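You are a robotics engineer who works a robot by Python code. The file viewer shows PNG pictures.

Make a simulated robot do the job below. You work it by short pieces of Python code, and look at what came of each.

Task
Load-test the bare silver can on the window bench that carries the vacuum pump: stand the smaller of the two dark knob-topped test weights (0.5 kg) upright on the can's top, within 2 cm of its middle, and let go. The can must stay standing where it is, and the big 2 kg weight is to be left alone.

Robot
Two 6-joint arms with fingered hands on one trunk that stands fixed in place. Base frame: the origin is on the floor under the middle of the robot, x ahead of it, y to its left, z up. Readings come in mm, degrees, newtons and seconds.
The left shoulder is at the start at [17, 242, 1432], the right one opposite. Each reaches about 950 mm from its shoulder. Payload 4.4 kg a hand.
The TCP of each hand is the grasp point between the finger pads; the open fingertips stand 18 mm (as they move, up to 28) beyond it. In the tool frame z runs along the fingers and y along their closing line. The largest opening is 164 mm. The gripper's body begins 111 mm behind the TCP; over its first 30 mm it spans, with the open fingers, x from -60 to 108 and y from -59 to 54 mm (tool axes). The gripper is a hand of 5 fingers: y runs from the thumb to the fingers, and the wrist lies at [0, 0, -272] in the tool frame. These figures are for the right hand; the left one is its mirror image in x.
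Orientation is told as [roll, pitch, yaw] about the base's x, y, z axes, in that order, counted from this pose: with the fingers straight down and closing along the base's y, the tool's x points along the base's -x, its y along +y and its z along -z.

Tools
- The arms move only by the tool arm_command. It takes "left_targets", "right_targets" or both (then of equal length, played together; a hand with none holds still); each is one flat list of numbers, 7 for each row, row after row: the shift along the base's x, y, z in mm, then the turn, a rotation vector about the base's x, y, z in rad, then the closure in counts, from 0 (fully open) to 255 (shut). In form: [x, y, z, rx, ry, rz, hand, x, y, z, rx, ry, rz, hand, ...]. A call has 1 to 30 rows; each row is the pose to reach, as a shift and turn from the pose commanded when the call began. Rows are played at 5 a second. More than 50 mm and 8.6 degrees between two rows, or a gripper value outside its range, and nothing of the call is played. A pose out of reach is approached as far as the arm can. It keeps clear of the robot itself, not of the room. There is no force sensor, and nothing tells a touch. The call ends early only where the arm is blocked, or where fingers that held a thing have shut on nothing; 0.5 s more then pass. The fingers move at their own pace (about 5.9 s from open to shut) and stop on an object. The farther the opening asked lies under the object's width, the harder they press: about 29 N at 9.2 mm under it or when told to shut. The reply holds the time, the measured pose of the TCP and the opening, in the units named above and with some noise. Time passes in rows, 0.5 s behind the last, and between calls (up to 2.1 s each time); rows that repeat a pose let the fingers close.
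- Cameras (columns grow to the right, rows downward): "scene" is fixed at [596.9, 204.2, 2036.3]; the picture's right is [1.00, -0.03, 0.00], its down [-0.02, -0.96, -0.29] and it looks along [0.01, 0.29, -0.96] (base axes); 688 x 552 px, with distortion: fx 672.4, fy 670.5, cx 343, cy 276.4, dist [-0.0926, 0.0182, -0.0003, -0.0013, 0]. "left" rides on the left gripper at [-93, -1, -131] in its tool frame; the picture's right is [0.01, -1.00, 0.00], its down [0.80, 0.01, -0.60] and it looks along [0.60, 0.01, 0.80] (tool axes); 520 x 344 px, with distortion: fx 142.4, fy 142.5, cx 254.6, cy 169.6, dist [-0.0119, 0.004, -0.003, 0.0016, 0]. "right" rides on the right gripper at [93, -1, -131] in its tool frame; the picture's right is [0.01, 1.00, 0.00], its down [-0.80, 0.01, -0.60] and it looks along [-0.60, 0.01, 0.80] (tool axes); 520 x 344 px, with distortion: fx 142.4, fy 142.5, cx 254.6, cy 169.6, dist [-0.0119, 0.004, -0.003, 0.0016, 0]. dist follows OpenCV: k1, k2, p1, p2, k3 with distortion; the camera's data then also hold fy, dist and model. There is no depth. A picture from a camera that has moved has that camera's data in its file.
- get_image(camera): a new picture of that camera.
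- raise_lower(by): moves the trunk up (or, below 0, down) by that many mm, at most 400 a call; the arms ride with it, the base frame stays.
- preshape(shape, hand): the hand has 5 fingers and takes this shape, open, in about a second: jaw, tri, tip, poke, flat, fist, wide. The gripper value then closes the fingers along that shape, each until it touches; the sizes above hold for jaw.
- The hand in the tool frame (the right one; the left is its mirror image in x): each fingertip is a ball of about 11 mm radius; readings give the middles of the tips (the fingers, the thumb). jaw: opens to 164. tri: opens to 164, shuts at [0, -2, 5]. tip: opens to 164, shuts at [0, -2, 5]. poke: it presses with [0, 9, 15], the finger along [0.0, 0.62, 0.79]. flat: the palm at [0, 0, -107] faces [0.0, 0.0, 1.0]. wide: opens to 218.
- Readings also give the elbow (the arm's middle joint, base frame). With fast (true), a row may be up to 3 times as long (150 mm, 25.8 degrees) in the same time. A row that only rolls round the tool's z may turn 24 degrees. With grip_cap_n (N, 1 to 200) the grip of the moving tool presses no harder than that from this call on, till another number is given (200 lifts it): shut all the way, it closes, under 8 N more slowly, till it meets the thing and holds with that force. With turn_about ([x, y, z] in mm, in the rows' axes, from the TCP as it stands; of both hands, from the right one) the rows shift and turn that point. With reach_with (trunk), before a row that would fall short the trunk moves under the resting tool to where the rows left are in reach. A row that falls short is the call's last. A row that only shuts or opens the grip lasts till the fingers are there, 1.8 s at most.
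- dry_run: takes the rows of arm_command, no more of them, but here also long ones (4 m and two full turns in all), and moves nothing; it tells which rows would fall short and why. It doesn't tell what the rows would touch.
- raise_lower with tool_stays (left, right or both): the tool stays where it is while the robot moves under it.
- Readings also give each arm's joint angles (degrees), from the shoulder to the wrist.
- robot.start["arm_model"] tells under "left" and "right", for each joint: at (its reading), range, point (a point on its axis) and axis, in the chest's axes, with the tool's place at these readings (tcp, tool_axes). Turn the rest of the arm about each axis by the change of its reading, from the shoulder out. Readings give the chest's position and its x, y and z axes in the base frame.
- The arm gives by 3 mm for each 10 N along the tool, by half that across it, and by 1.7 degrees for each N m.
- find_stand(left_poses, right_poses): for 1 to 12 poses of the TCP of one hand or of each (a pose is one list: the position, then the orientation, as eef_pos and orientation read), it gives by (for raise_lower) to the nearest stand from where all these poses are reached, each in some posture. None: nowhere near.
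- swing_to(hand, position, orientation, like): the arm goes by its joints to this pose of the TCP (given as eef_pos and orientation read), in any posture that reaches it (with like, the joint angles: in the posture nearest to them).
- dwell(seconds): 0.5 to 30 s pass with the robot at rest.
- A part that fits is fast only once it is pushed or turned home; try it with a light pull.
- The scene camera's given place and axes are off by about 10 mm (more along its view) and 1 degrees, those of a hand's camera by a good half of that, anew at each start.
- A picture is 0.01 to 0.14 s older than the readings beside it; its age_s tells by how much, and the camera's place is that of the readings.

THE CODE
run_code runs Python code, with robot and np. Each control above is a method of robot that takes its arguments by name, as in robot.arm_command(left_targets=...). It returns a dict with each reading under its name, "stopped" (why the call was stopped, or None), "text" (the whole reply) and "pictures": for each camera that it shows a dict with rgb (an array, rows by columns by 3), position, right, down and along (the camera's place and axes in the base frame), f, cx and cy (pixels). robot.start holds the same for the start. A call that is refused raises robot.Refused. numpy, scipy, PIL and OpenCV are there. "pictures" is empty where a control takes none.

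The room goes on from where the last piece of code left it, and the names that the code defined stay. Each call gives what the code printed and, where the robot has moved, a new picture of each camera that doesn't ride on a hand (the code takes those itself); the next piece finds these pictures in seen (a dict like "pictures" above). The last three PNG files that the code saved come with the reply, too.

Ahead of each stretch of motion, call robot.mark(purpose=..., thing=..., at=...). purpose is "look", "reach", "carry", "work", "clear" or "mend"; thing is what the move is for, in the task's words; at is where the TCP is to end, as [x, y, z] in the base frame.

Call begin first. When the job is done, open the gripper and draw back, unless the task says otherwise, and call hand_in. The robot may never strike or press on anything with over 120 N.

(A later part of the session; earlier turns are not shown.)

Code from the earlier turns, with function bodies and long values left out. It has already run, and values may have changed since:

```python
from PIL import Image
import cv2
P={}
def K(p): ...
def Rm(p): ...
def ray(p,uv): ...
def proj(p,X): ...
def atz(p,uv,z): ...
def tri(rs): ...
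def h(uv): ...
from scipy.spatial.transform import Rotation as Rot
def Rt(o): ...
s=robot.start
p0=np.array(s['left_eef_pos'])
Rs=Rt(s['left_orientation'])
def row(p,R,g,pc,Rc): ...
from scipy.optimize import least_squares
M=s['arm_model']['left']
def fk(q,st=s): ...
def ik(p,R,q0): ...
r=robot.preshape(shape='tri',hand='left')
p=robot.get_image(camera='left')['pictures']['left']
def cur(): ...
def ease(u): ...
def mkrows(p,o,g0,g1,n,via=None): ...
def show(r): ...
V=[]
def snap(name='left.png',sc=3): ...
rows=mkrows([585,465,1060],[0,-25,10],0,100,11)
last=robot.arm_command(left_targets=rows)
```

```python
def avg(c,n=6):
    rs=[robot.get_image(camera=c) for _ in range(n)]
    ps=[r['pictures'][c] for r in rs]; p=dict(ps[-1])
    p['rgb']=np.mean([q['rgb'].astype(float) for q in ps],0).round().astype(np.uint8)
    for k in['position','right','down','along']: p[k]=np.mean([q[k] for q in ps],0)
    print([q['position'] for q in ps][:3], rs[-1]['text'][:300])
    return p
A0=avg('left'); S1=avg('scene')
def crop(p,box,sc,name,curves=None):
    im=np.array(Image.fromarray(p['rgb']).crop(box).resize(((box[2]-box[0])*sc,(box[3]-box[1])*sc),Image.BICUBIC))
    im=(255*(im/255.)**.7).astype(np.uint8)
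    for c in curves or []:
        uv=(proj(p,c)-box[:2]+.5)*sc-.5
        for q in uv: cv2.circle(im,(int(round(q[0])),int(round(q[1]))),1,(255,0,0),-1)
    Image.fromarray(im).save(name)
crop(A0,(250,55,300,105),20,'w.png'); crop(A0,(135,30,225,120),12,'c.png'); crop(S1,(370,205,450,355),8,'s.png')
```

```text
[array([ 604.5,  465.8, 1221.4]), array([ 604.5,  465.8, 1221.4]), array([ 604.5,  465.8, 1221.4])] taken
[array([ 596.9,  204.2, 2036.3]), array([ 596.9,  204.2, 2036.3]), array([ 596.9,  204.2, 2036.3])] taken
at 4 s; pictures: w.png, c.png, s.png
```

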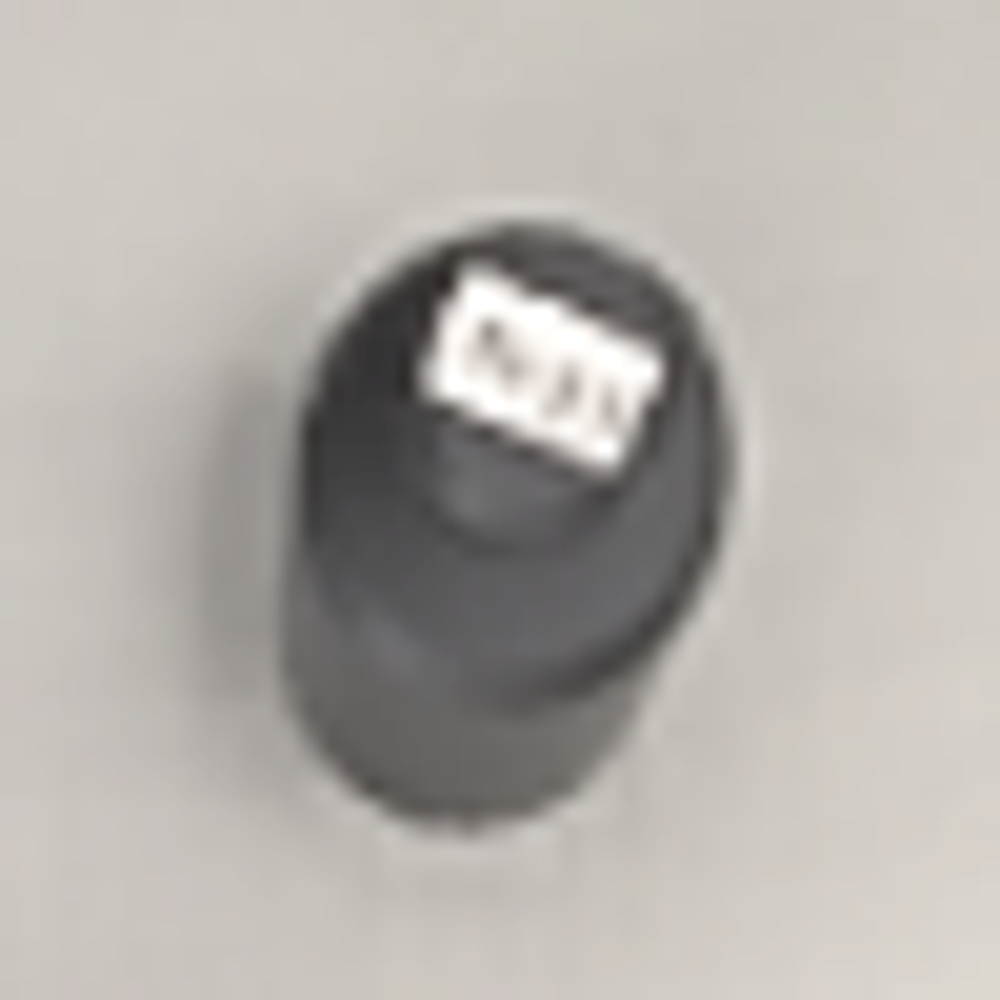

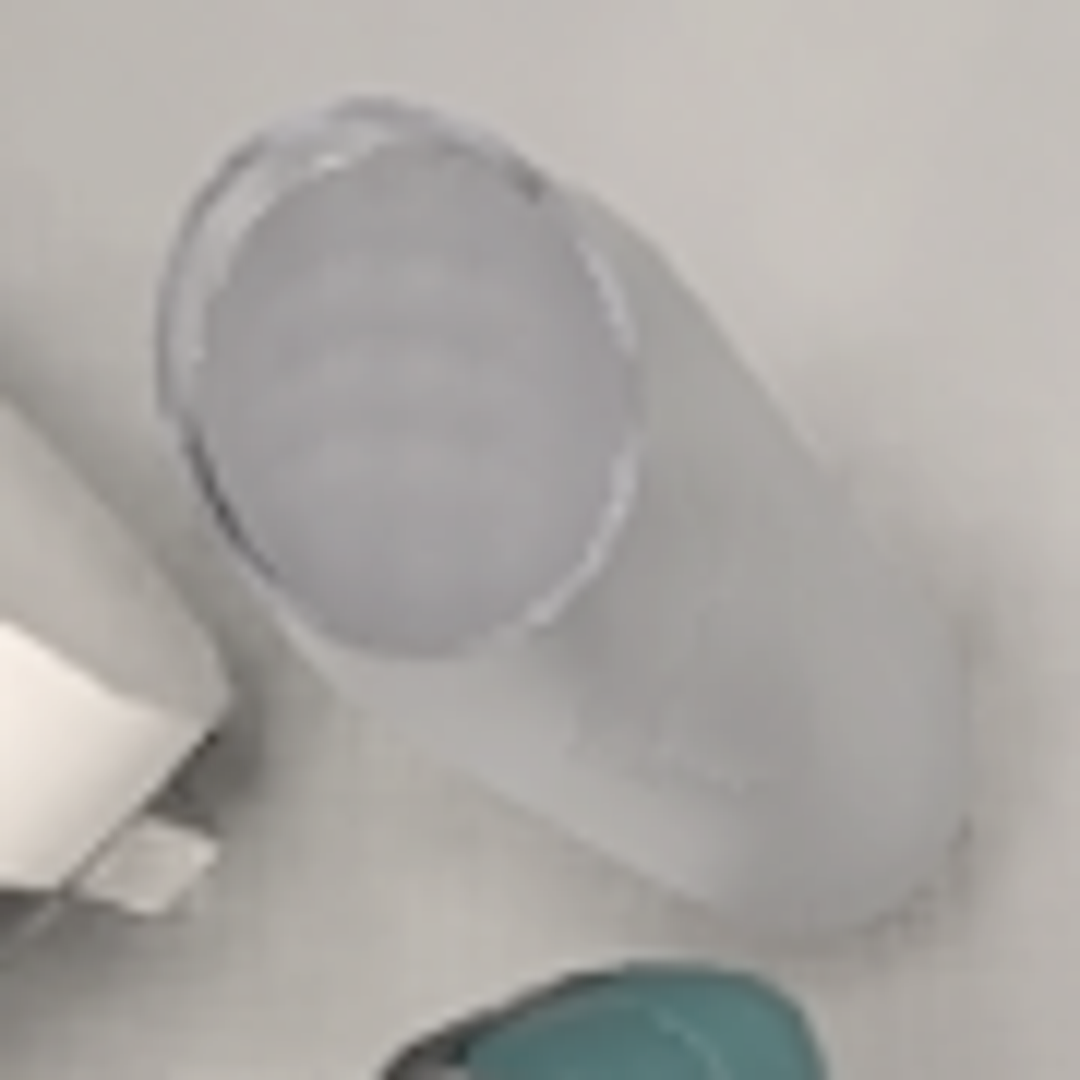

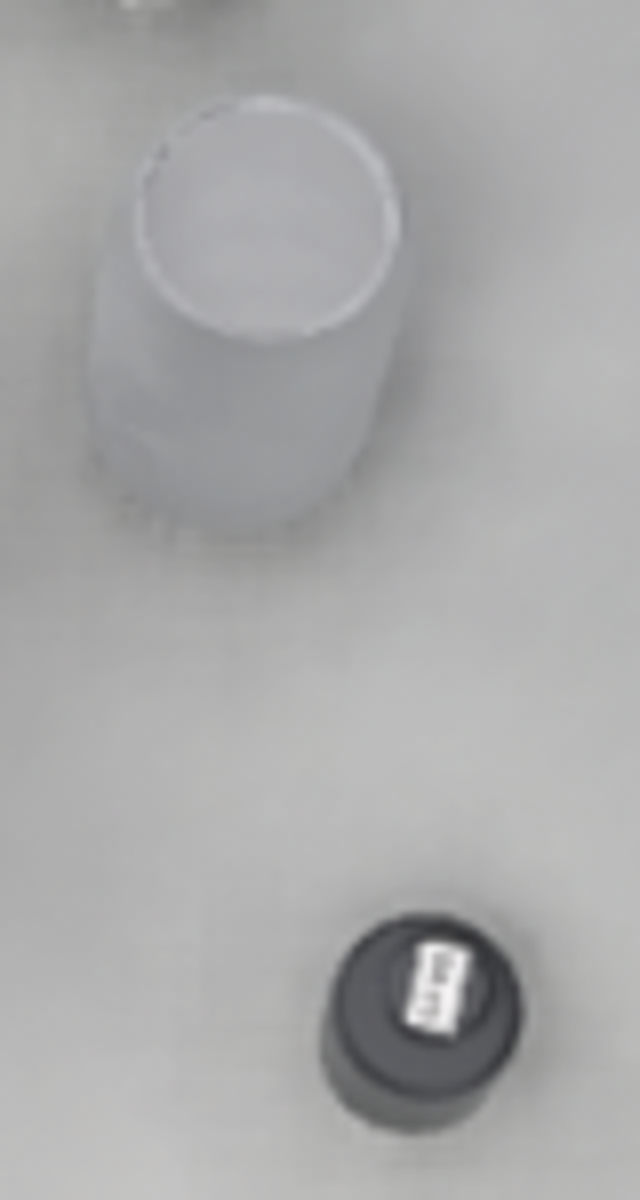

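```python
def un(box,sc,pts): return [((u+.5)/sc-.5+box[0],(v+.5)/sc-.5+box[1]) for u,v in pts]
def circ(p,pts,z):
    X=np.array([atz(p,q,z)[:2] for q in pts])
    r=least_squares(lambda c:np.linalg.norm(X-c[:2],axis=1)-c[2],[*X.mean(0),20]); return r.x, round(np.std(r.fun),2)
wb0=un((250,55),20,[(282,640),(295,715),(350,785),(460,830),(560,800),(630,725)])
wt0=un((250,55),20,[(300,440),(335,325),(420,252),(530,220),(650,265),(715,360),(735,470),(712,580),(640,665),(530,712)])
wl0=un((250,55),20,[(543,368)])[0]
ct0=un((135,30),12,[(370,98),(240,145),(172,250),(160,370),(210,515),(300,620),(420,662),(545,625),(620,530),(645,400),(610,260),(540,175),(460,122)])
wbS=un((370,205),8,[(320,1045),(340,1103),(410,1135),(470,1112)])
wtS=un((370,205),8,[(333,1000),(360,938),(428,912),(495,940),(523,1010),(498,1075),(430,1103)])
wlS=un((370,205),8,[(439,987)])[0]
ctS=un((370,205),8,[(268,95),(175,130),(135,215),(170,302),(268,341),(365,305),(403,220),(365,132)])
for z in [870,878,886]: print('wbase',z,circ(A0,wb0,z),circ(S1,wbS,z))
for z in [915,920,925,930]: print('wtop',z,circ(A0,wt0,z),circ(S1,wtS,z))
for z in [930,940,950]: print('label',atz(A0,wl0,z),atz(S1,wlS,z))
for z in [985,993,1000,1008]: print('can',z,circ(A0,ct0,z),circ(S1,ctS,z))
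for z in [870,878,886]:
    for c,p,pts in [('A0',A0,un((0,0),3,[(600,738),(1556,100)])),('left',P['left'],[h((413,347)),h((745,1))]),('right',P['right'],[h((422,487)),h((1038,146))])]:
        a,b=[atz(p,q,z)[:2] for q in pts]
        d=(b-a)/np.linalg.norm(b-a); n=np.array([d[1],-d[0]]); 
        if n[0]<0:n=-n
        print(z,c,round(np.degrees(np.arctan2(n[1],n[0])),1),round(n@(a-[550,300]),1),a,b)
```

```text
wbase 870 (array([729.9, 446.7,  21.1]), np.float64(0.15)) (array([740.5, 450.5,  19.5]), np.float64(0.08))
wbase 878 (array([727. , 447.2,  20.7]), np.float64(0.15)) (array([739.5, 448.8,  19.4]), np.float64(0.08))
wbase 886 (array([724.1, 447.6,  20.2]), np.float64(0.14)) (array([738.5, 447.1,  19.2]), np.float64(0.07))
wtop 915 (array([728. , 447.3,  21.5]), np.float64(0.23)) (array([739.9, 450.1,  20.7]), np.float64(0.23))
wtop 920 (array([726. , 447.6,  21.1]), np.float64(0.22)) (array([739.2, 449. ,  20.6]), np.float64(0.23))
wtop 925 (array([723.9, 447.9,  20.8]), np.float64(0.22)) (array([738.6, 447.9,  20.5]), np.float64(0.23))
wtop 930 (array([721.9, 448.2,  20.4]), np.float64(0.22)) (array([737.9, 446.8,  20.4]), np.float64(0.23))
label [730.7 447.3 930. ] [740.5 451.  930. ]
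label [726.4 448.  940. ] [739.2 448.8 940. ]
label [722.  448.6 950. ] [737.9 446.6 950. ]
can 985 (array([695.7, 612.3,  30.2]), np.float64(0.36)) (array([707.7, 604.5,  27.9]), np.float64(0.33))
can 993 (array([692.6, 607.3,  29.2]), np.float64(0.35)) (array([706.9, 601.5,  27.7]), np.float64(0.33))
can 1000 (array([689.9, 603. ,  28.3]), np.float64(0.34)) (array([706.1, 598.8,  27.5]), np.float64(0.33))
can 1008 (array([686.8, 598. ,  27.3]), np.float64(0.32)) (array([705.3, 595.8,  27.3]), np.float64(0.33))
870 A0 45.4 12.0 [288.7 575. ] [899.8 -28.6]
870 left 45.6 19.2 [ 92.1 775.6] [580.3 297.2]
870 right 43.9 29.2 [1323.9 -463. ] [583.6 307.2]
878 A0 45.4 15.3 [295.9 572.5] [893.1 -17.3]
878 left 45.6 21.1 [ 98.4 772.1] [578.5 301.6]
878 right 43.9 20.6 [1307.2 -458.1] [583.3 295.1]
886 A0 45.4 18.6 [303.1 570. ] [886.4  -6.1]
886 left 45.6 23.0 [104.7 768.6] [576.8 306. ]
886 right 43.9 11.9 [1290.5 -453.2] [582.9 282.9]
at 4 s; pictures: none, as the robot has not moved
```

```python
print(fk(last['left_joint angles'],last)[0],last['left_eef_pos'],last['chest axes'])
for dz in [0,-100,-150,-200]:
  for o in [[4,-14,10],[4,-16,10],[4,-18,10],[4,-20,10],[4,-22,10]]:
    R=Rt(o); q=np.array(last['left_joint angles']); out=[]
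    for p in [[724,447,915],[720,450,1065],[686,601,1065],[686,601,1033]]:
        q,e=ik(np.array(p)-[0,0,dz],R,q); out.append((q[3:6].round().tolist(),float(round(e,1))))
    print(dz,o,out)
R=Rt([4,-18,10])
for t in [[-43,28,7.4],[-14,28,7.4],[14,28,7.4],[43,28,7.4],[43,11,7.4],[0,-32,3.8]]: print(R@t)
```

```text
[ 571.9  461.3 1069.2] [578.1, 462.6, 1063.0] [[1.0, 0.0, -0.0077], [0.0, 1.0, -0.0017], [0.0077, 0.0017, 1.0]]
0 [4, -14, 10] [([10.0, -162.0, 57.0], 14.5), ([42.0, -160.0, 86.0], 0.0), ([13.0, -153.0, 72.0], 0.0), ([10.0, -153.0, 67.0], 4.7)]
0 [4, -16, 10] [([10.0, -162.0, 55.0], 8.5), ([47.0, -160.0, 86.0], 0.0), ([28.0, -151.0, 76.0], 0.0), ([18.0, -151.0, 69.0], 0.0)]
0 [4, -18, 10] [([10.0, -161.0, 53.0], 2.6), ([51.0, -159.0, 86.0], 0.0), ([35.0, -149.0, 77.0], 0.0), ([29.0, -150.0, 72.0], 0.0)]
0 [4, -20, 10] [([22.0, -162.0, 57.0], 0.0), ([55.0, -159.0, 85.0], 0.0), ([40.0, -148.0, 77.0], 0.0), ([35.0, -148.0, 72.0], 0.0)]
0 [4, -22, 10] [([30.0, -163.0, 59.0], 0.0), ([58.0, -159.0, 84.0], 0.0), ([44.0, -147.0, 76.0], 0.0), ([40.0, -147.0, 72.0], 0.0)]
-100 [4, -14, 10] [([33.0, -161.0, 78.0], 0.0), ([48.0, -158.0, 98.0], 0.0), ([30.0, -152.0, 88.0], 0.0), ([28.0, -152.0, 84.0], 0.0)]
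-100 [4, -16, 10] [([39.0, -161.0, 78.0], 0.0), ([53.0, -158.0, 98.0], 0.0), ([37.0, -150.0, 89.0], 0.0), ([35.0, -150.0, 85.0], 0.0)]
-100 [4, -18, 10] [([44.0, -161.0, 78.0], 0.0), ([56.0, -157.0, 97.0], 0.0), ([42.0, -148.0, 89.0], 0.0), ([41.0, -148.0, 85.0], 0.0)]
-100 [4, -20, 10] [([48.0, -161.0, 78.0], 0.0), ([60.0, -157.0, 96.0], 0.0), ([47.0, -146.0, 88.0], 0.0), ([46.0, -147.0, 85.0], 0.0)]
-100 [4, -22, 10] [([52.0, -161.0, 77.0], 0.0), ([63.0, -157.0, 96.0], 0.0), ([51.0, -145.0, 87.0], 0.0), ([50.0, -145.0, 84.0], 0.0)]
-150 [4, -14, 10] [([41.0, -160.0, 86.0], 0.0), ([48.0, -158.0, 102.0], 0.0), ([30.0, -153.0, 92.0], 0.0), ([30.0, -153.0, 90.0], 0.0)]
-150 [4, -16, 10] [([46.0, -160.0, 86.0], 0.0), ([53.0, -157.0, 102.0], 0.0), ([37.0, -151.0, 93.0], 0.0), ([37.0, -150.0, 90.0], 0.0)]
-150 [4, -18, 10] [([50.0, -160.0, 85.0], 0.0), ([56.0, -157.0, 102.0], 0.0), ([42.0, -149.0, 93.0], 0.0), ([42.0, -148.0, 90.0], 0.0)]
-150 [4, -20, 10] [([53.0, -160.0, 85.0], 0.0), ([60.0, -156.0, 101.0], 0.0), ([47.0, -147.0, 93.0], 0.0), ([47.0, -146.0, 90.0], 0.0)]
-150 [4, -22, 10] [([57.0, -160.0, 84.0], 0.0), ([63.0, -156.0, 100.0], 0.0), ([51.0, -145.0, 92.0], 0.0), ([51.0, -145.0, 89.0], 0.0)]
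-200 [4, -14, 10] [([45.0, -160.0, 92.0], 0.0), ([46.0, -159.0, 105.0], 0.0), ([25.0, -156.0, 94.0], 0.0), ([29.0, -154.0, 93.0], 0.0)]
-200 [4, -16, 10] [([49.0, -159.0, 92.0], 0.0), ([51.0, -158.0, 105.0], 0.0), ([34.0, -153.0, 96.0], 0.0), ([36.0, -151.0, 94.0], 0.0)]
-200 [4, -18, 10] [([53.0, -159.0, 91.0], 0.0), ([55.0, -157.0, 105.0], 0.0), ([40.0, -150.0, 97.0], 0.0), ([42.0, -149.0, 94.0], 0.0)]
-200 [4, -20, 10] [([57.0, -159.0, 91.0], 0.0), ([59.0, -156.0, 105.0], 0.0), ([45.0, -148.0, 96.0], 0.0), ([46.0, -147.0, 94.0], 0.0)]
-200 [4, -22, 10] [([60.0, -158.0, 90.0], 0.0), ([62.0, -155.0, 104.0], 0.0), ([49.0, -146.0, 96.0], 0.0), ([51.0, -145.0, 93.0], 0.0)]
[37.  35.4  8.1]
[ 9.8 30.6 -0.8]
[-16.4  26.   -9.5]
[-43.6  21.2 -18.5]
[-40.3   4.6 -19.6]
[  7.3 -30.9  -5.7]
at 4 s; pictures: none, as the robot has not moved
```

```python
robot.mark(purpose="reach",thing="0.5 kg test weight",at=[724,447,915])
last=robot.raise_lower(by=-90); show(last)
A1=avg('left'); Image.fromarray(A1['rgb']).resize((1560,1032),Image.LANCZOS).save('left.png')
print(proj(A1,[[726,447,920],[688,601,1003]]))
```

```text
{'stopped': None, 'clock': 6.0, 'left_eef_pos': [578.2, 465.0, 974.3], 'left_orientation': [0.1, -25.5, 10.0], 'left_width': 99.2, 'left_shape': 'tri', 'left_fingertips': [[-42.7, 60.6, 7.2], [-13.9, 60.2, 7.7], [14.1, 60.4, 7.1], [42.8, 60.2, 7.1], [-0.2, -64.2, 3.3]], 'left_joint angles': [17.3, 45.7, 0.0, 99.8, -140.8, 88.8, -68.9], 'left_elbow': [148.7, 489.7, 1120.4], 'chest position': [10.7, 3.0, 1339.7]}
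[array([ 605.5,  468.1, 1133. ]), array([ 605.5,  468.1, 1133. ]), array([ 605.5,  468.1, 1133. ])] taken
[[286.7  50.6]
 [101.    1. ]]
at 6 s; pictures: scene, left.png
```

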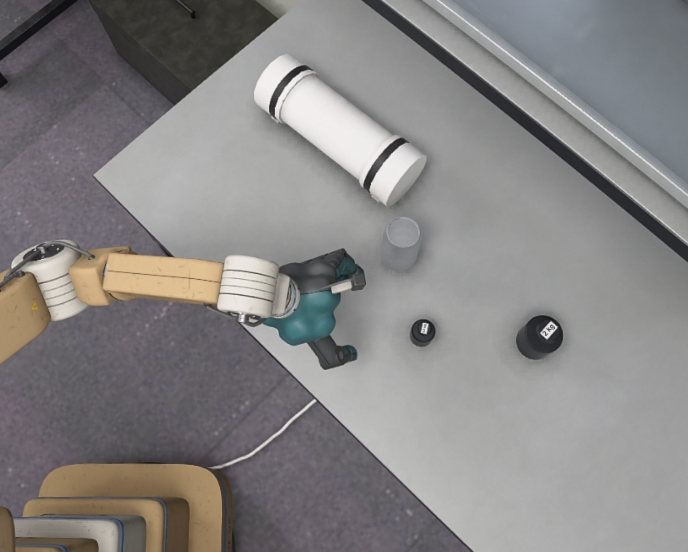

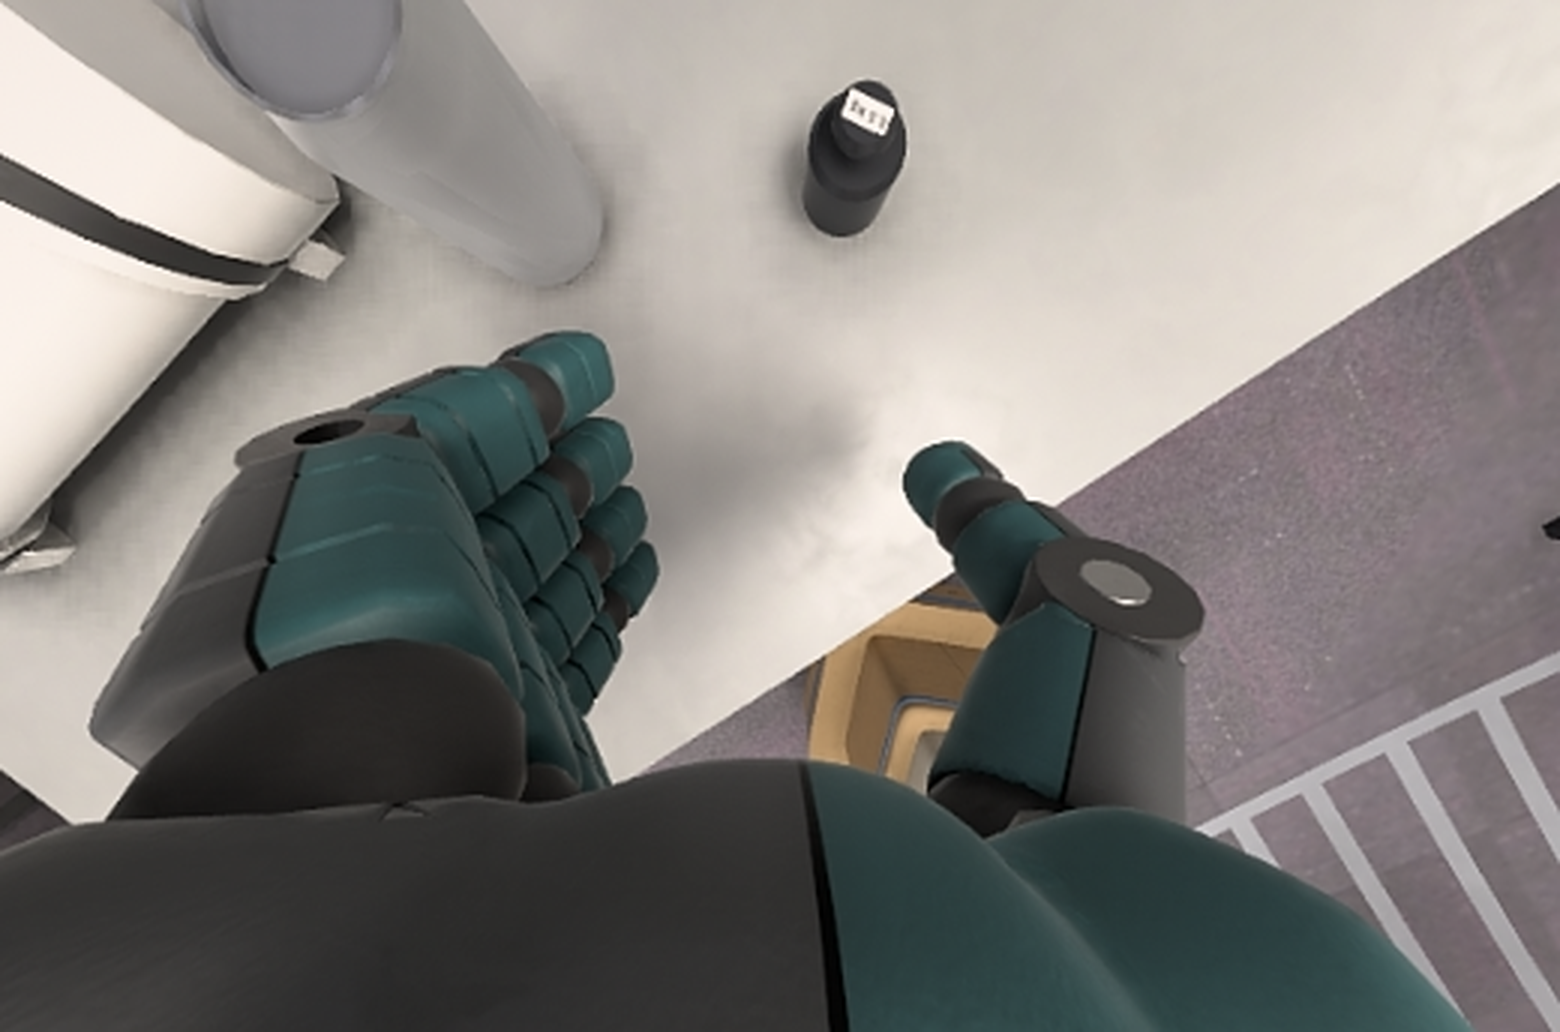

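```python
O=[3,-16,7]
rows=mkrows([717,446,952],O,100,120,8)
d=robot.dry_run(left_targets=rows)['text']; print(d)
if d.startswith('every'):
    last=robot.arm_command(left_targets=rows); show(last)
    A2=avg('left'); Image.fromarray(A2['rgb']).resize((1560,1032),Image.LANCZOS).save('left.png')
    crop(A1,(255,20,315,85),16,'w1.png')
    c=proj(A2,[[726,447,915]])[0].astype(int); B2=(c[0]-30,c[1]-30,c[0]+30,c[1]+30); print(B2)
    crop(A2,B2,16,'w2.png')
```

```text
every row is in reach
left fingertips at the last pose, as now bent (base frame): [[752.0, 511.0, 959.0], [724.0, 507.0, 951.0], [698.0, 504.0, 943.0], [670.0, 500.0, 935.0], [727.0, 383.0, 944.0]]
{'stopped': None, 'clock': 8.0, 'left_eef_pos': [718.3, 446.4, 950.8], 'left_orientation': [2.9, -15.7, 7.0], 'left_width': 86.4, 'left_shape': 'tri', 'left_fingertips': [[-43.2, 55.4, 7.4], [-13.4, 55.9, 6.7], [14.1, 55.1, 6.9], [42.6, 55.0, 6.9], [0.8, -56.6, 3.4]], 'left_joint angles': [48.6, 30.8, 0.0, 51.3, -156.8, 86.3, -87.9], 'left_elbow': [315.1, 380.6, 1176.9], "left joints allow a turn about the tool's z of": [80.0, -260.0], 'chest position': [11.7, 2.3, 1339.6]}
[array([ 772.4,  446.7, 1102. ]), array([ 772.4,  446.7, 1102. ]), array([ 772.4,  446.7, 1102. ])] taken
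(np.int64(227), np.int64(121), np.int64(287), np.int64(181))
at 8 s; pictures: scene, left.png, w1.png, w2.png
```

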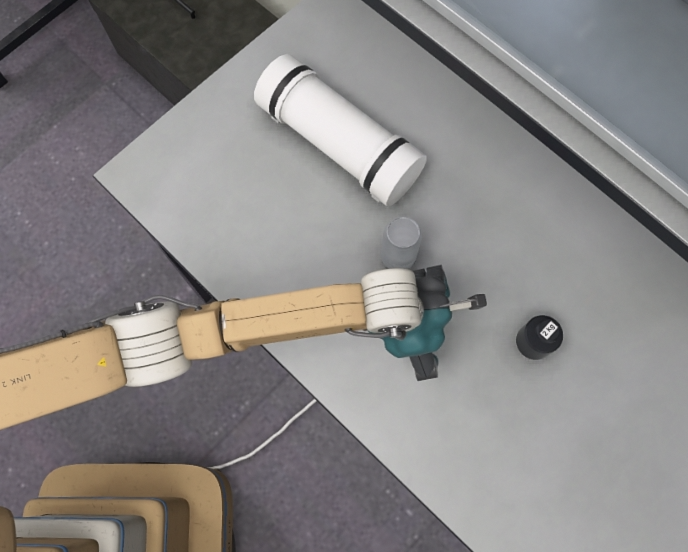

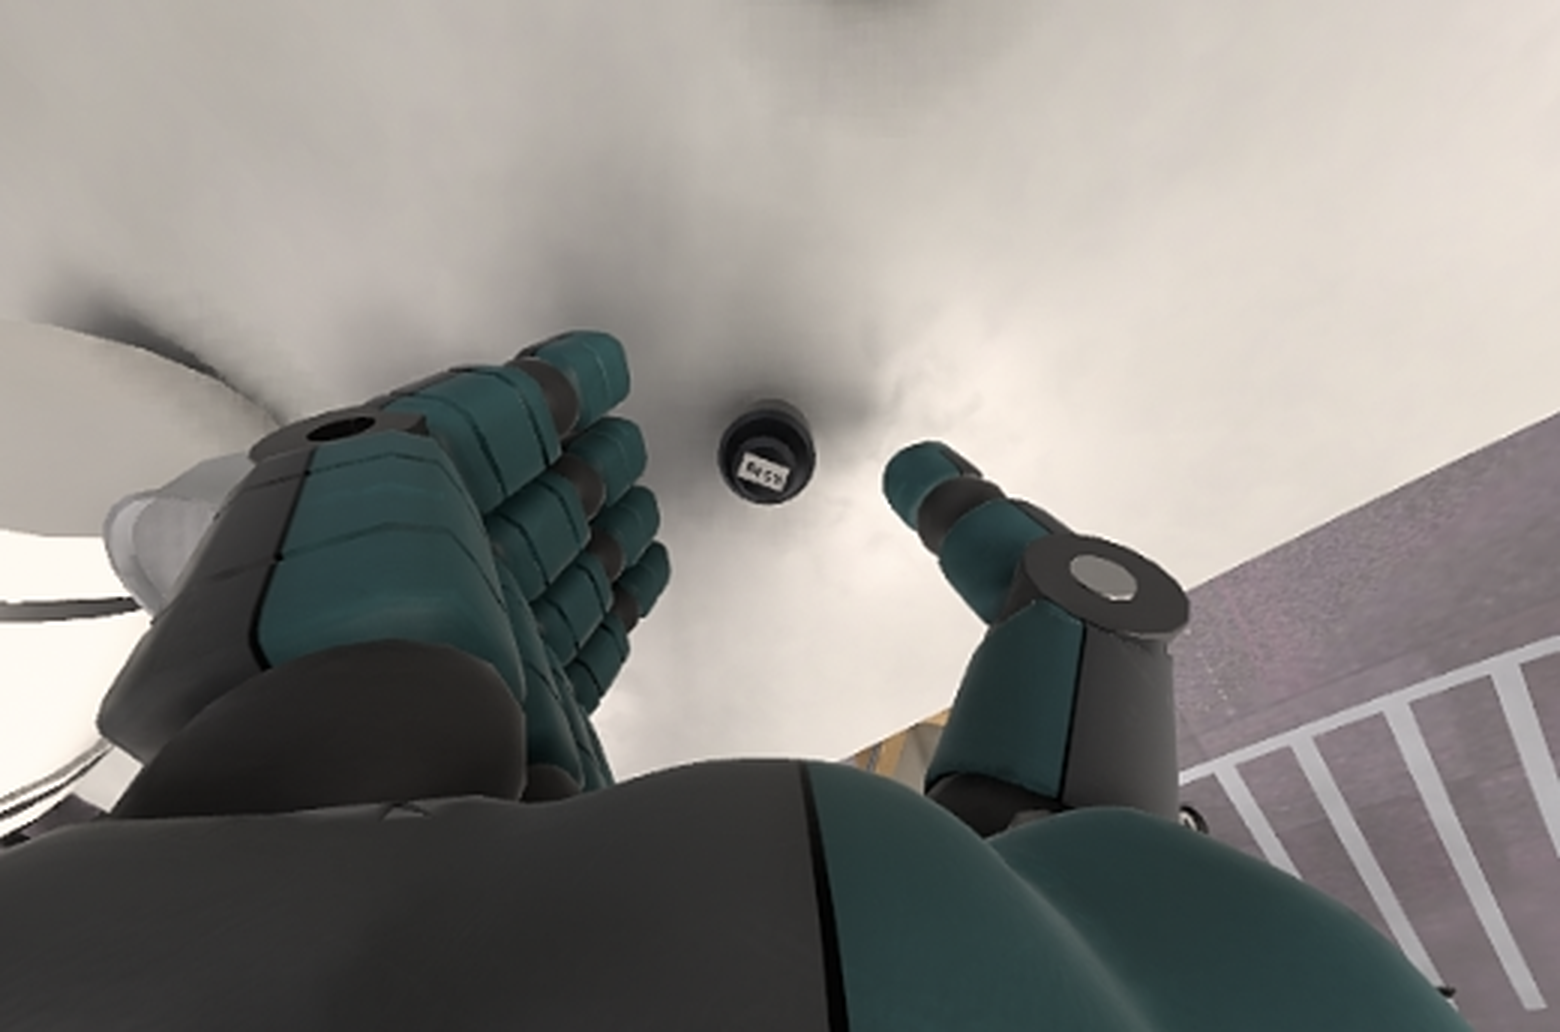

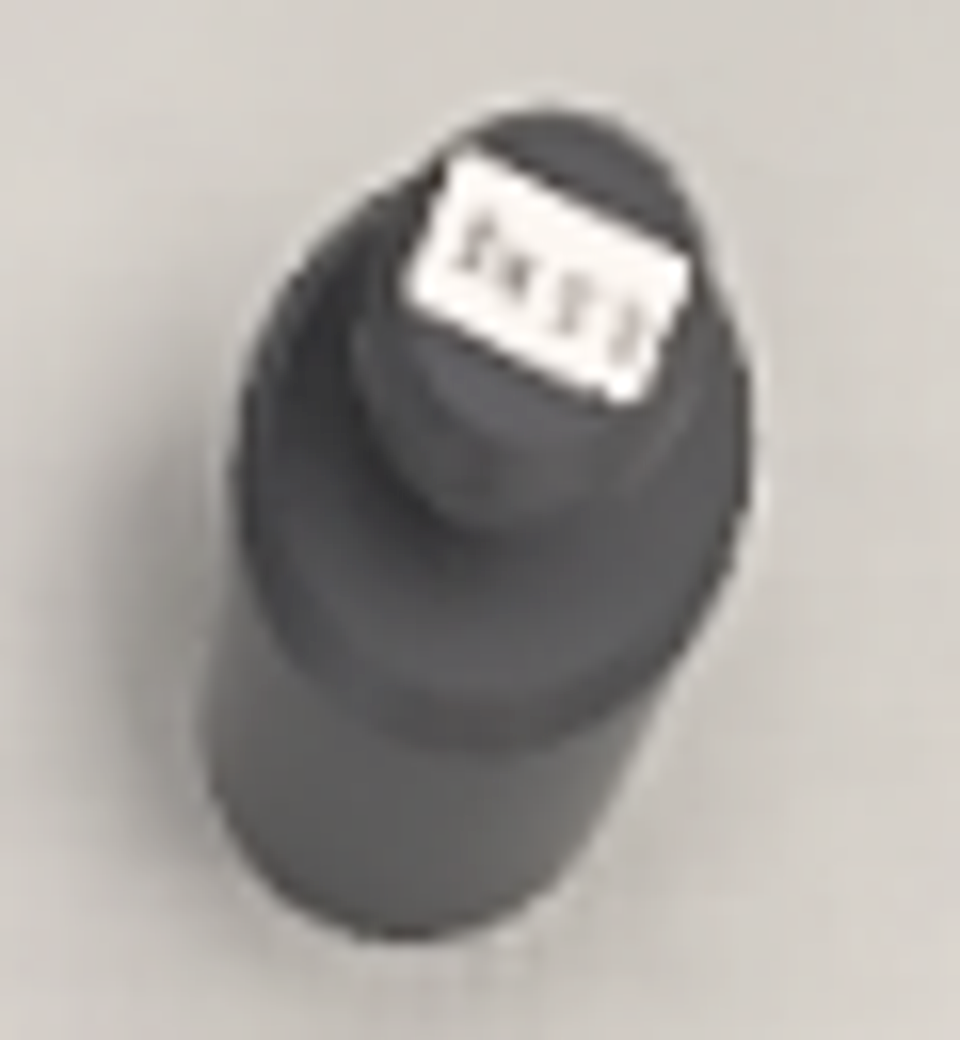

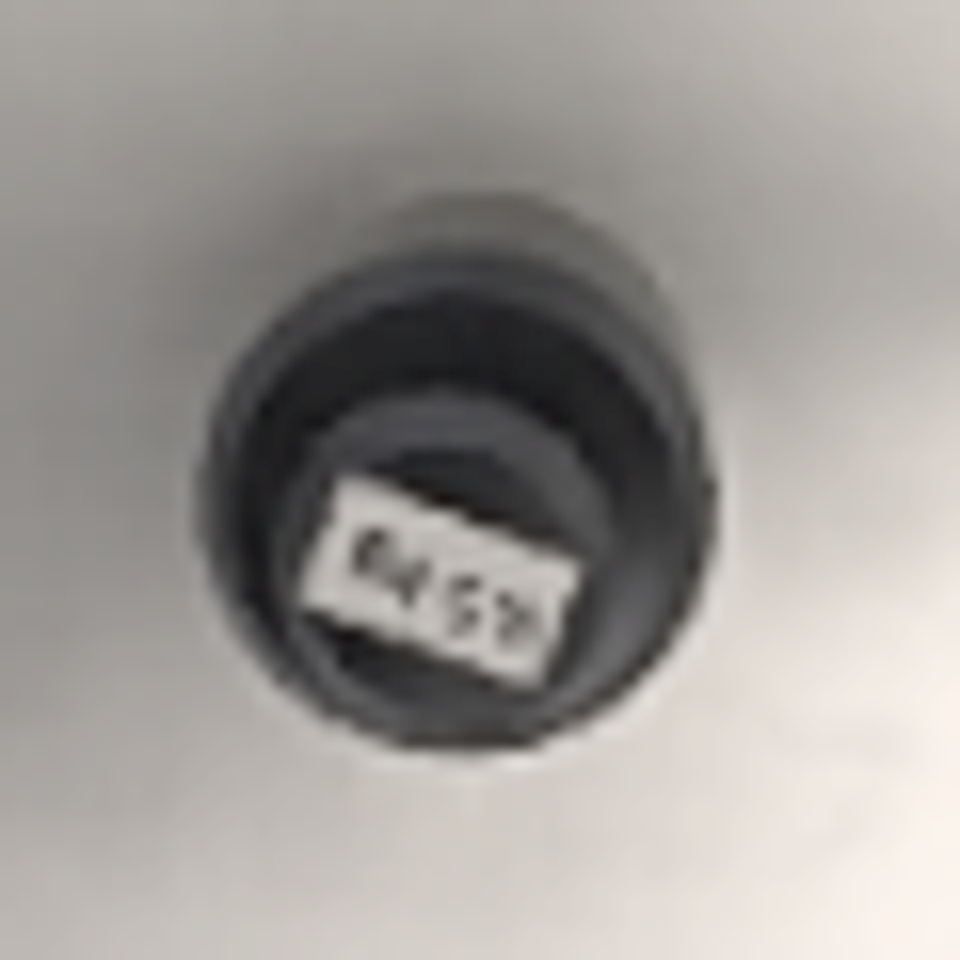

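```python
wl1=un((255,20),16,[(547,279)])[0]; wl2=un(B2,16,[(441,582)])[0]
wb1=un((255,20),16,[(200,740),(225,830),(300,912),(410,946),(520,915),(590,835)])
wt1=un((255,20),16,[(300,262),(240,390),(235,510),(300,665),(400,742),(490,755),(620,715),(725,580),(755,440)])
wt2=un(B2,16,[(195,500),(230,375),(330,280),(455,248),(590,285),(685,385),(720,510),(680,635),(580,728),(460,757),(335,722),(232,630)])
wb2=un(B2,16,[(385,220),(430,197),(490,190),(560,207),(630,258)])
print(tri([ray(A0,wl0),ray(A1,wl1),ray(A2,wl2)]),tri([ray(A1,wl1),ray(A2,wl2)]),tri([ray(A0,wl0),ray(A2,wl2)]))
for z in [876,880,884,888]: print('b',z,circ(A0,wb0,z),circ(A1,wb1,z),circ(A2,wb2,z))
for z in [916,920,924]: print('t',z,circ(A0,wt0,z),circ(A1,wt1,z),circ(A2,wt2,z))
pc,Rc=cur()
tips=np.array([pc+Rc@np.array(t) for t in last['left_fingertips']])
def ball(c,p,r=11):
    d=c-p['position'];d/=np.linalg.norm(d);a=np.cross(d,[0,1,0]);a/=np.linalg.norm(a);b=np.cross(d,a)
    t=np.linspace(0,2*np.pi,60);return c+r*(np.outer(np.cos(t),a)+np.outer(np.sin(t),b))
crop(A2,(160,95,350,225),7,'f.png',[ball(t,A2) for t in tips])
for z in [876,880,884,888]:
    for c,p,pts in [('A0',A0,un((0,0),3,[(600,738),(1556,100)])),('A1',A1,un((0,0),3,[(640,777),(1556,186)])),('A2',A2,un((0,0),3,[(856,758),(1556,414)]))]:
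        a,b=[atz(p,q,z)[:2] for q in pts]
        d=(b-a)/np.linalg.norm(b-a); n=np.array([d[1],-d[0]]); 
        if n[0]<0:n=-n
        print(z,c,round(np.degrees(np.arctan2(n[1],n[0])),1),round(n@(a-[550,300]),1),a,b)
```

```text
(array([725.9, 449.3, 943.1]), [np.float64(1.3598637638248985), np.float64(0.8983685044841822), np.float64(0.5088909855377013)]) (array([726.2, 449.8, 943.6]), [np.float64(0.10321232241020314), np.float64(0.10321232241013069)]) (array([725.6, 448.9, 941.9]), [np.float64(0.8387218040363129), np.float64(0.8387218040362737)])
b 876 (array([727.7, 447.1,  20.8]), np.float64(0.15)) (array([731.3, 448.7,  21.6]), np.float64(0.17)) (array([727.5, 449.2,  18.6]), np.float64(0.08))
b 880 (array([726.3, 447.3,  20.5]), np.float64(0.15)) (array([729.3, 449. ,  21.3]), np.float64(0.17)) (array([728.3, 449.2,  18.3]), np.float64(0.08))
b 884 (array([724.9, 447.5,  20.3]), np.float64(0.14)) (array([727.3, 449.3,  20.9]), np.float64(0.16)) (array([729. , 449.1,  18. ]), np.float64(0.08))
b 888 (array([723.4, 447.7,  20.1]), np.float64(0.14)) (array([725.4, 449.6,  20.6]), np.float64(0.16)) (array([729.8, 449.1,  17.7]), np.float64(0.08))
t 916 (array([727.6, 447.3,  21.4]), np.float64(0.23)) (array([730.4, 448.9,  21.7]), np.float64(0.12)) (array([724.3, 449.8,  21.8]), np.float64(0.14))
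t 920 (array([726. , 447.6,  21.1]), np.float64(0.22)) (array([728.1, 449.3,  21.3]), np.float64(0.12)) (array([725.3, 449.7,  21.3]), np.float64(0.14))
t 924 (array([724.3, 447.8,  20.8]), np.float64(0.22)) (array([725.8, 449.6,  20.9]), np.float64(0.12)) (array([726.4, 449.7,  20.8]), np.float64(0.13))
876 A0 45.4 14.5 [294.1 573.1] [894.8 -20.1]
876 A1 45.5 13.6 [348.3 517.1] [788.2  85.2]
876 A2 45.7 7.7 [501.7 357.9] [784.3  82.1]
880 A0 45.4 16.1 [297.7 571.9] [891.4 -14.5]
880 A1 45.5 15.9 [352.3 516.3] [785.3  91.2]
880 A2 45.7 12.2 [506.5 359.5] [784.   88.6]
884 A0 45.4 17.8 [301.3 570.6] [888.   -8.9]
884 A1 45.5 18.1 [356.3 515.6] [782.5  97.1]
884 A2 45.7 16.7 [511.3 361.1] [783.8  95.1]
888 A0 45.4 19.4 [304.9 569.4] [884.7  -3.3]
888 A1 45.5 20.4 [360.3 514.8] [779.6 103.1]
888 A2 45.7 21.1 [516.1 362.6] [783.6 101.5]
at 8 s; pictures: f.png
```

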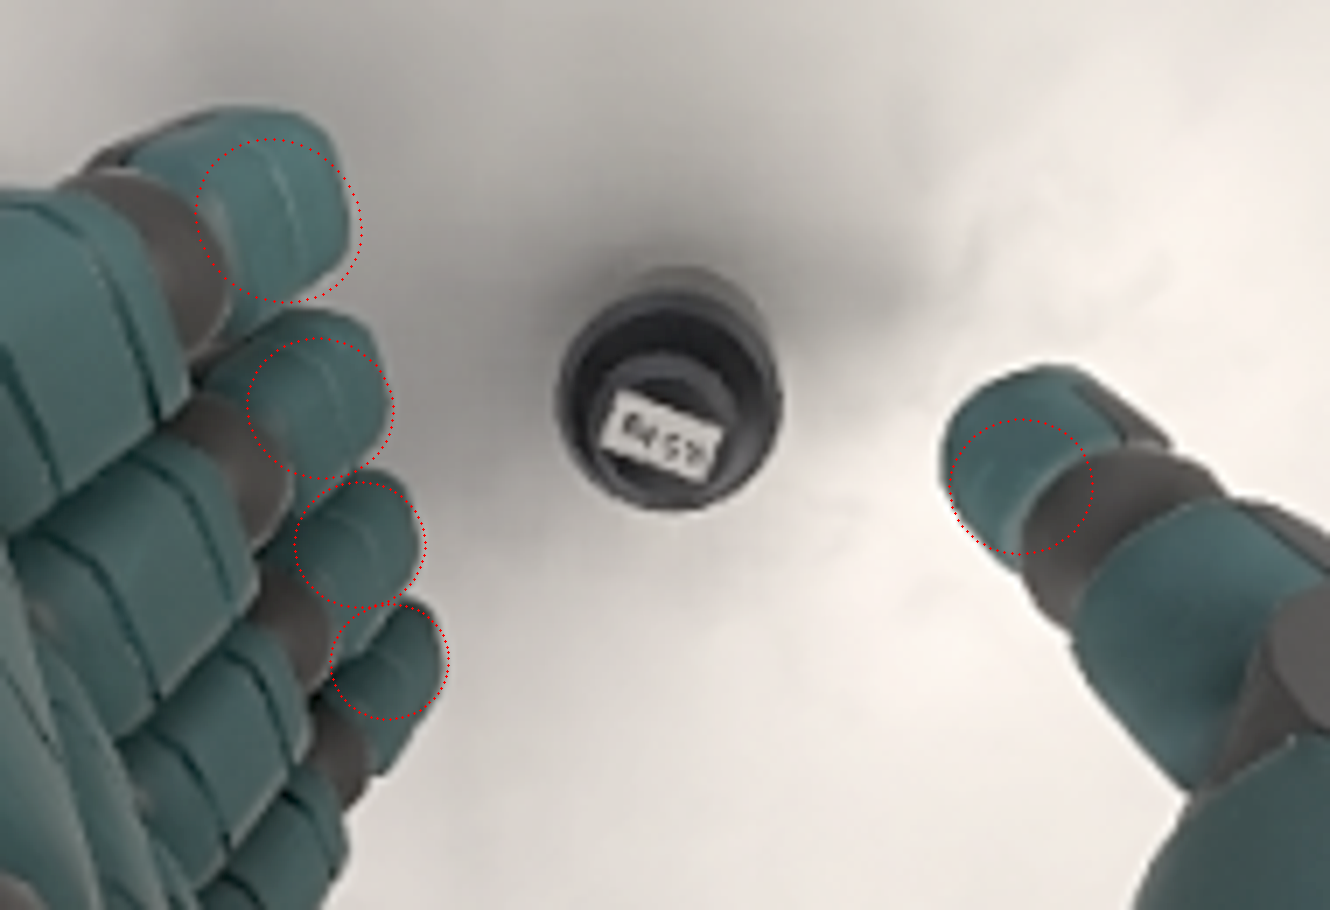

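```python
G=[722.5,448.3,919.5]
robot.mark(purpose="reach",thing="0.5 kg test weight",at=G)
rows=mkrows(G,None,120,155,5)
rows+=rows[-7:-1]+[220]
last=robot.arm_command(left_targets=rows); show(last); grasp=last
A3=avg('left'); Image.fromarray(A3['rgb']).resize((1560,1032),Image.LANCZOS).save('left.png')
B3=(205,115,305,215); crop(A3,B3,10,'w3.png')
```

```text
{'stopped': None, 'clock': 10.8, 'left_eef_pos': [722.6, 447.2, 919.2], 'left_orientation': [3.0, -15.7, 7.1], 'left_width': 36.9, 'left_shape': 'tri', 'left_fingertips': [[-42.5, 28.4, 6.0], [-13.5, 29.0, 5.8], [13.6, 29.2, 6.3], [43.0, 29.1, 5.5], [0.1, -28.6, 1.6]], 'left_joint angles': [48.9, 29.5, 0.0, 45.8, -157.9, 81.0, -89.1], 'left_elbow': [316.6, 374.5, 1173.3], "left joints allow a turn about the tool's z of": [80.0, -260.0], 'chest position': [12.1, 2.4, 1339.6]}
[array([ 775.6,  447.9, 1070.5]), array([ 775.6,  447.9, 1070.5]), array([ 775.6,  447.9, 1070.5])] taken
at 11 s; pictures: scene, left.png, w3.png
```

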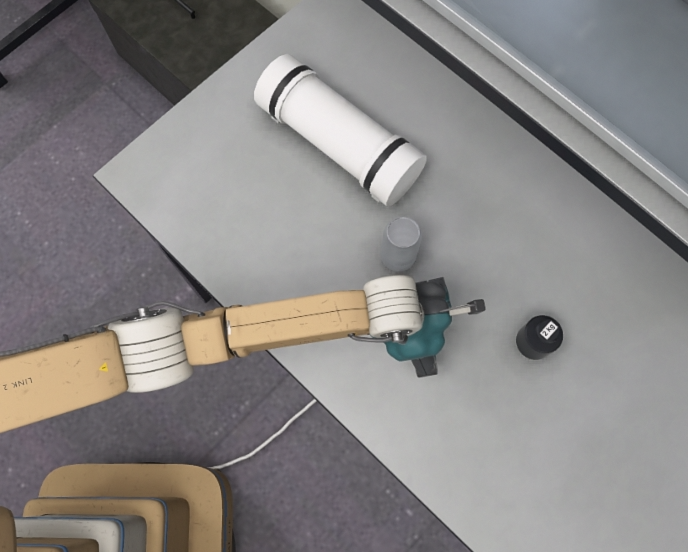

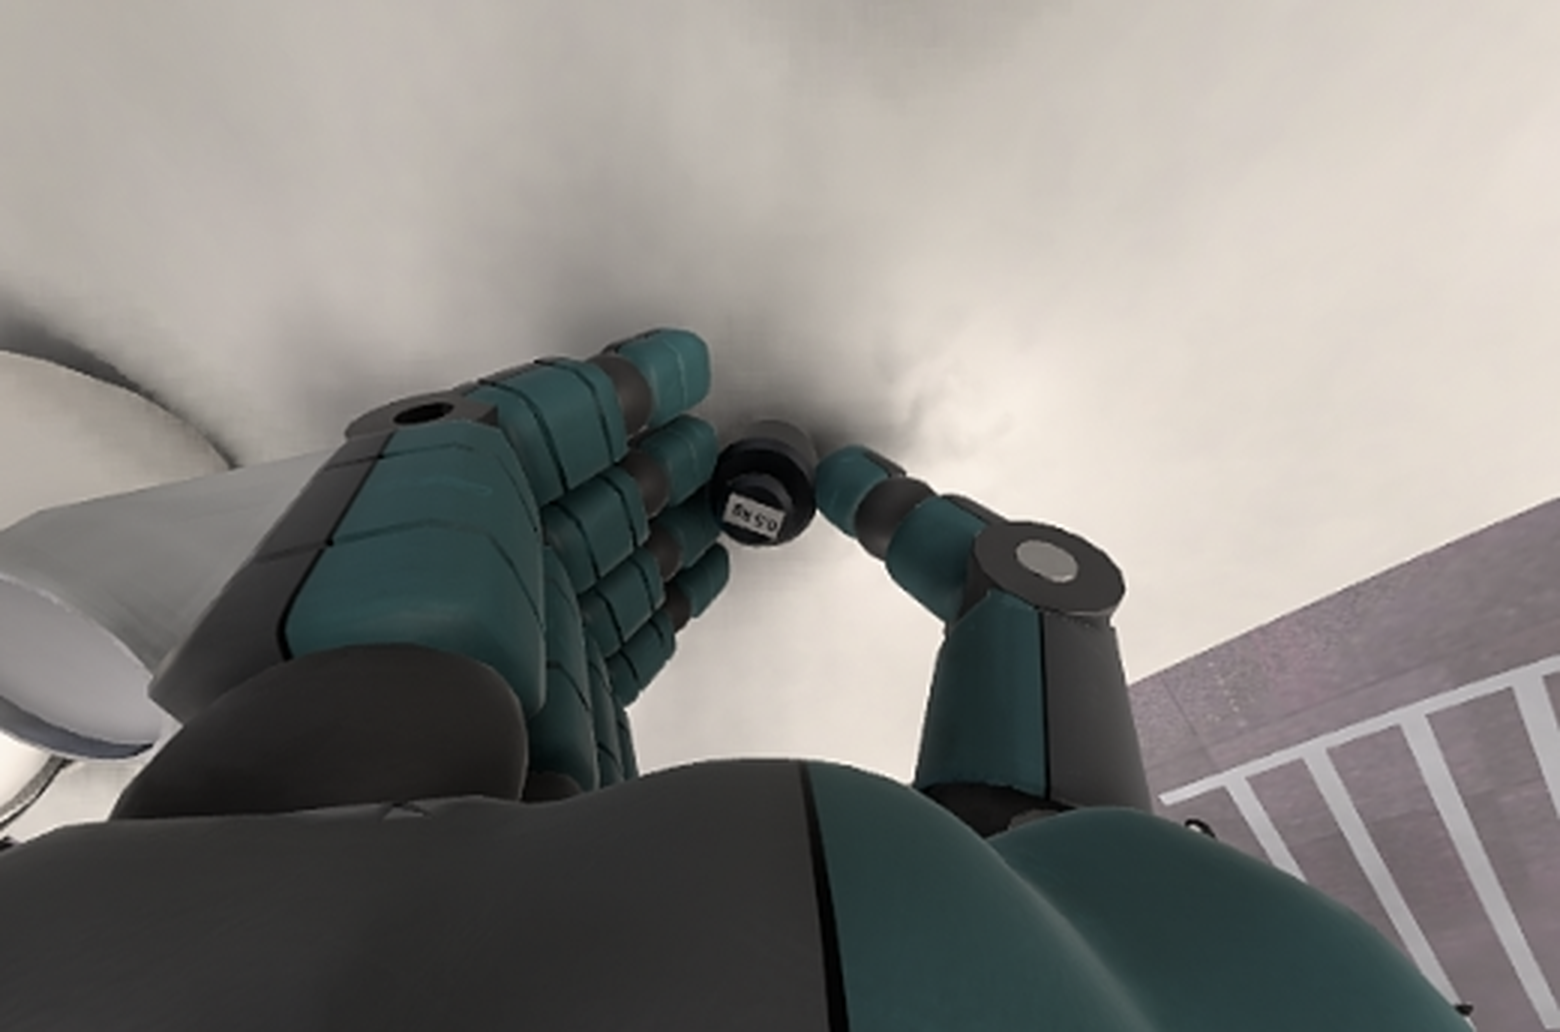

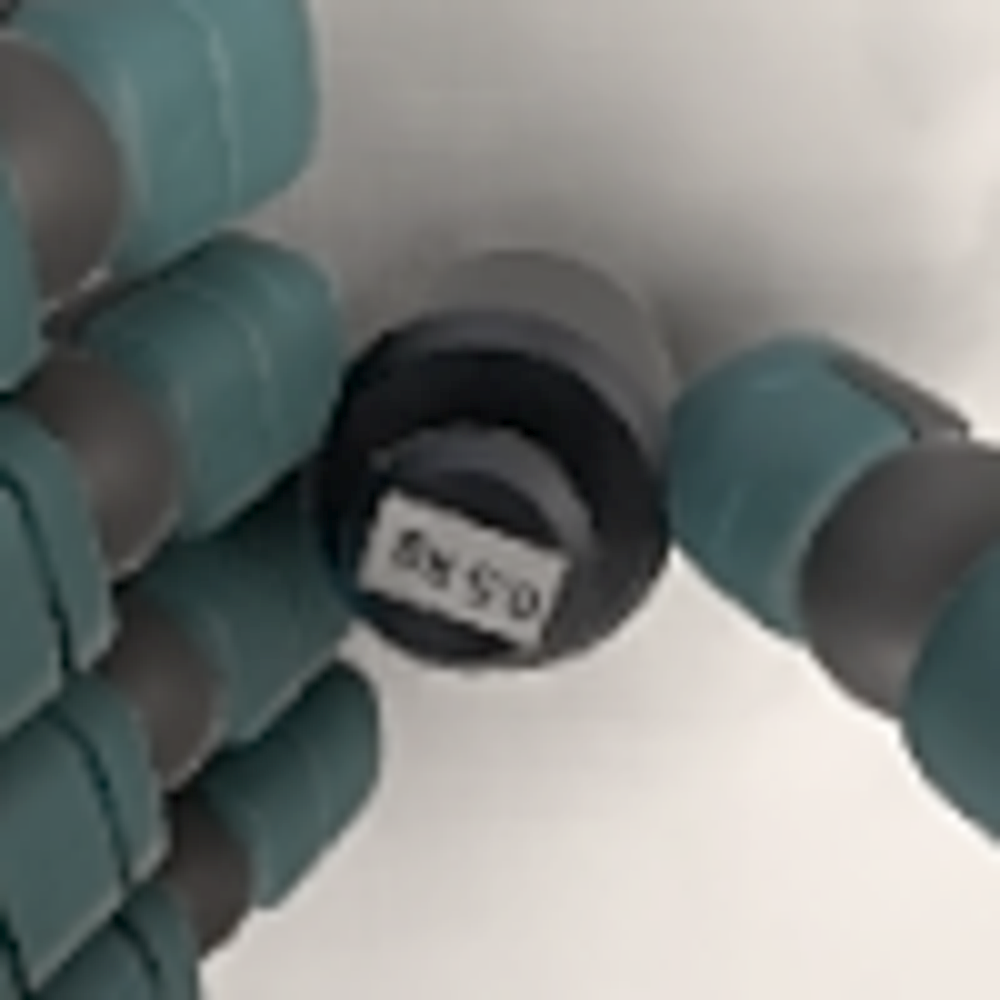

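```python
wl3=un(B3,10,[(465,569)])[0]
wt3=un(B3,10,[(312,490),(340,390),(400,330),(490,310),(580,340),(645,410),(672,520),(640,600),(575,652),(490,672),(400,650),(340,590)])
wb3=un(B3,10,[(440,280),(480,255),(525,248),(580,262),(630,300)])
print(atz(A3,wl3,943.3),circ(A3,wt3,923.5),circ(A3,wb3,885))
print(tri([ray(A1,wl1),ray(A3,wl3)]))
def ring(c,r,n=90):
    t=np.linspace(0,2*np.pi,n); return np.array(c)+r*np.c_[np.cos(t),np.sin(t),0*t]
cr=[ring([688,600,1005],27.6),ring([688,600,893],33)]
crop(A1,(50,0,210,105),8,'c1.png',cr); crop(A3,(0,140,120,270),8,'c3.png',cr); crop(A2,(20,140,110,220),10,'c2.png',cr)
```

```text
[723.8 451.5 943.3] (array([724. , 450.5,  20.3]), np.float64(0.47)) (array([728.2, 448.5,  17.3]), np.float64(0.11))
(array([724.8, 450.8, 946. ]), [np.float64(0.6607207253625984), np.float64(0.6607207253624291)])
at 11 s; pictures: c1.png, c3.png, c2.png
```

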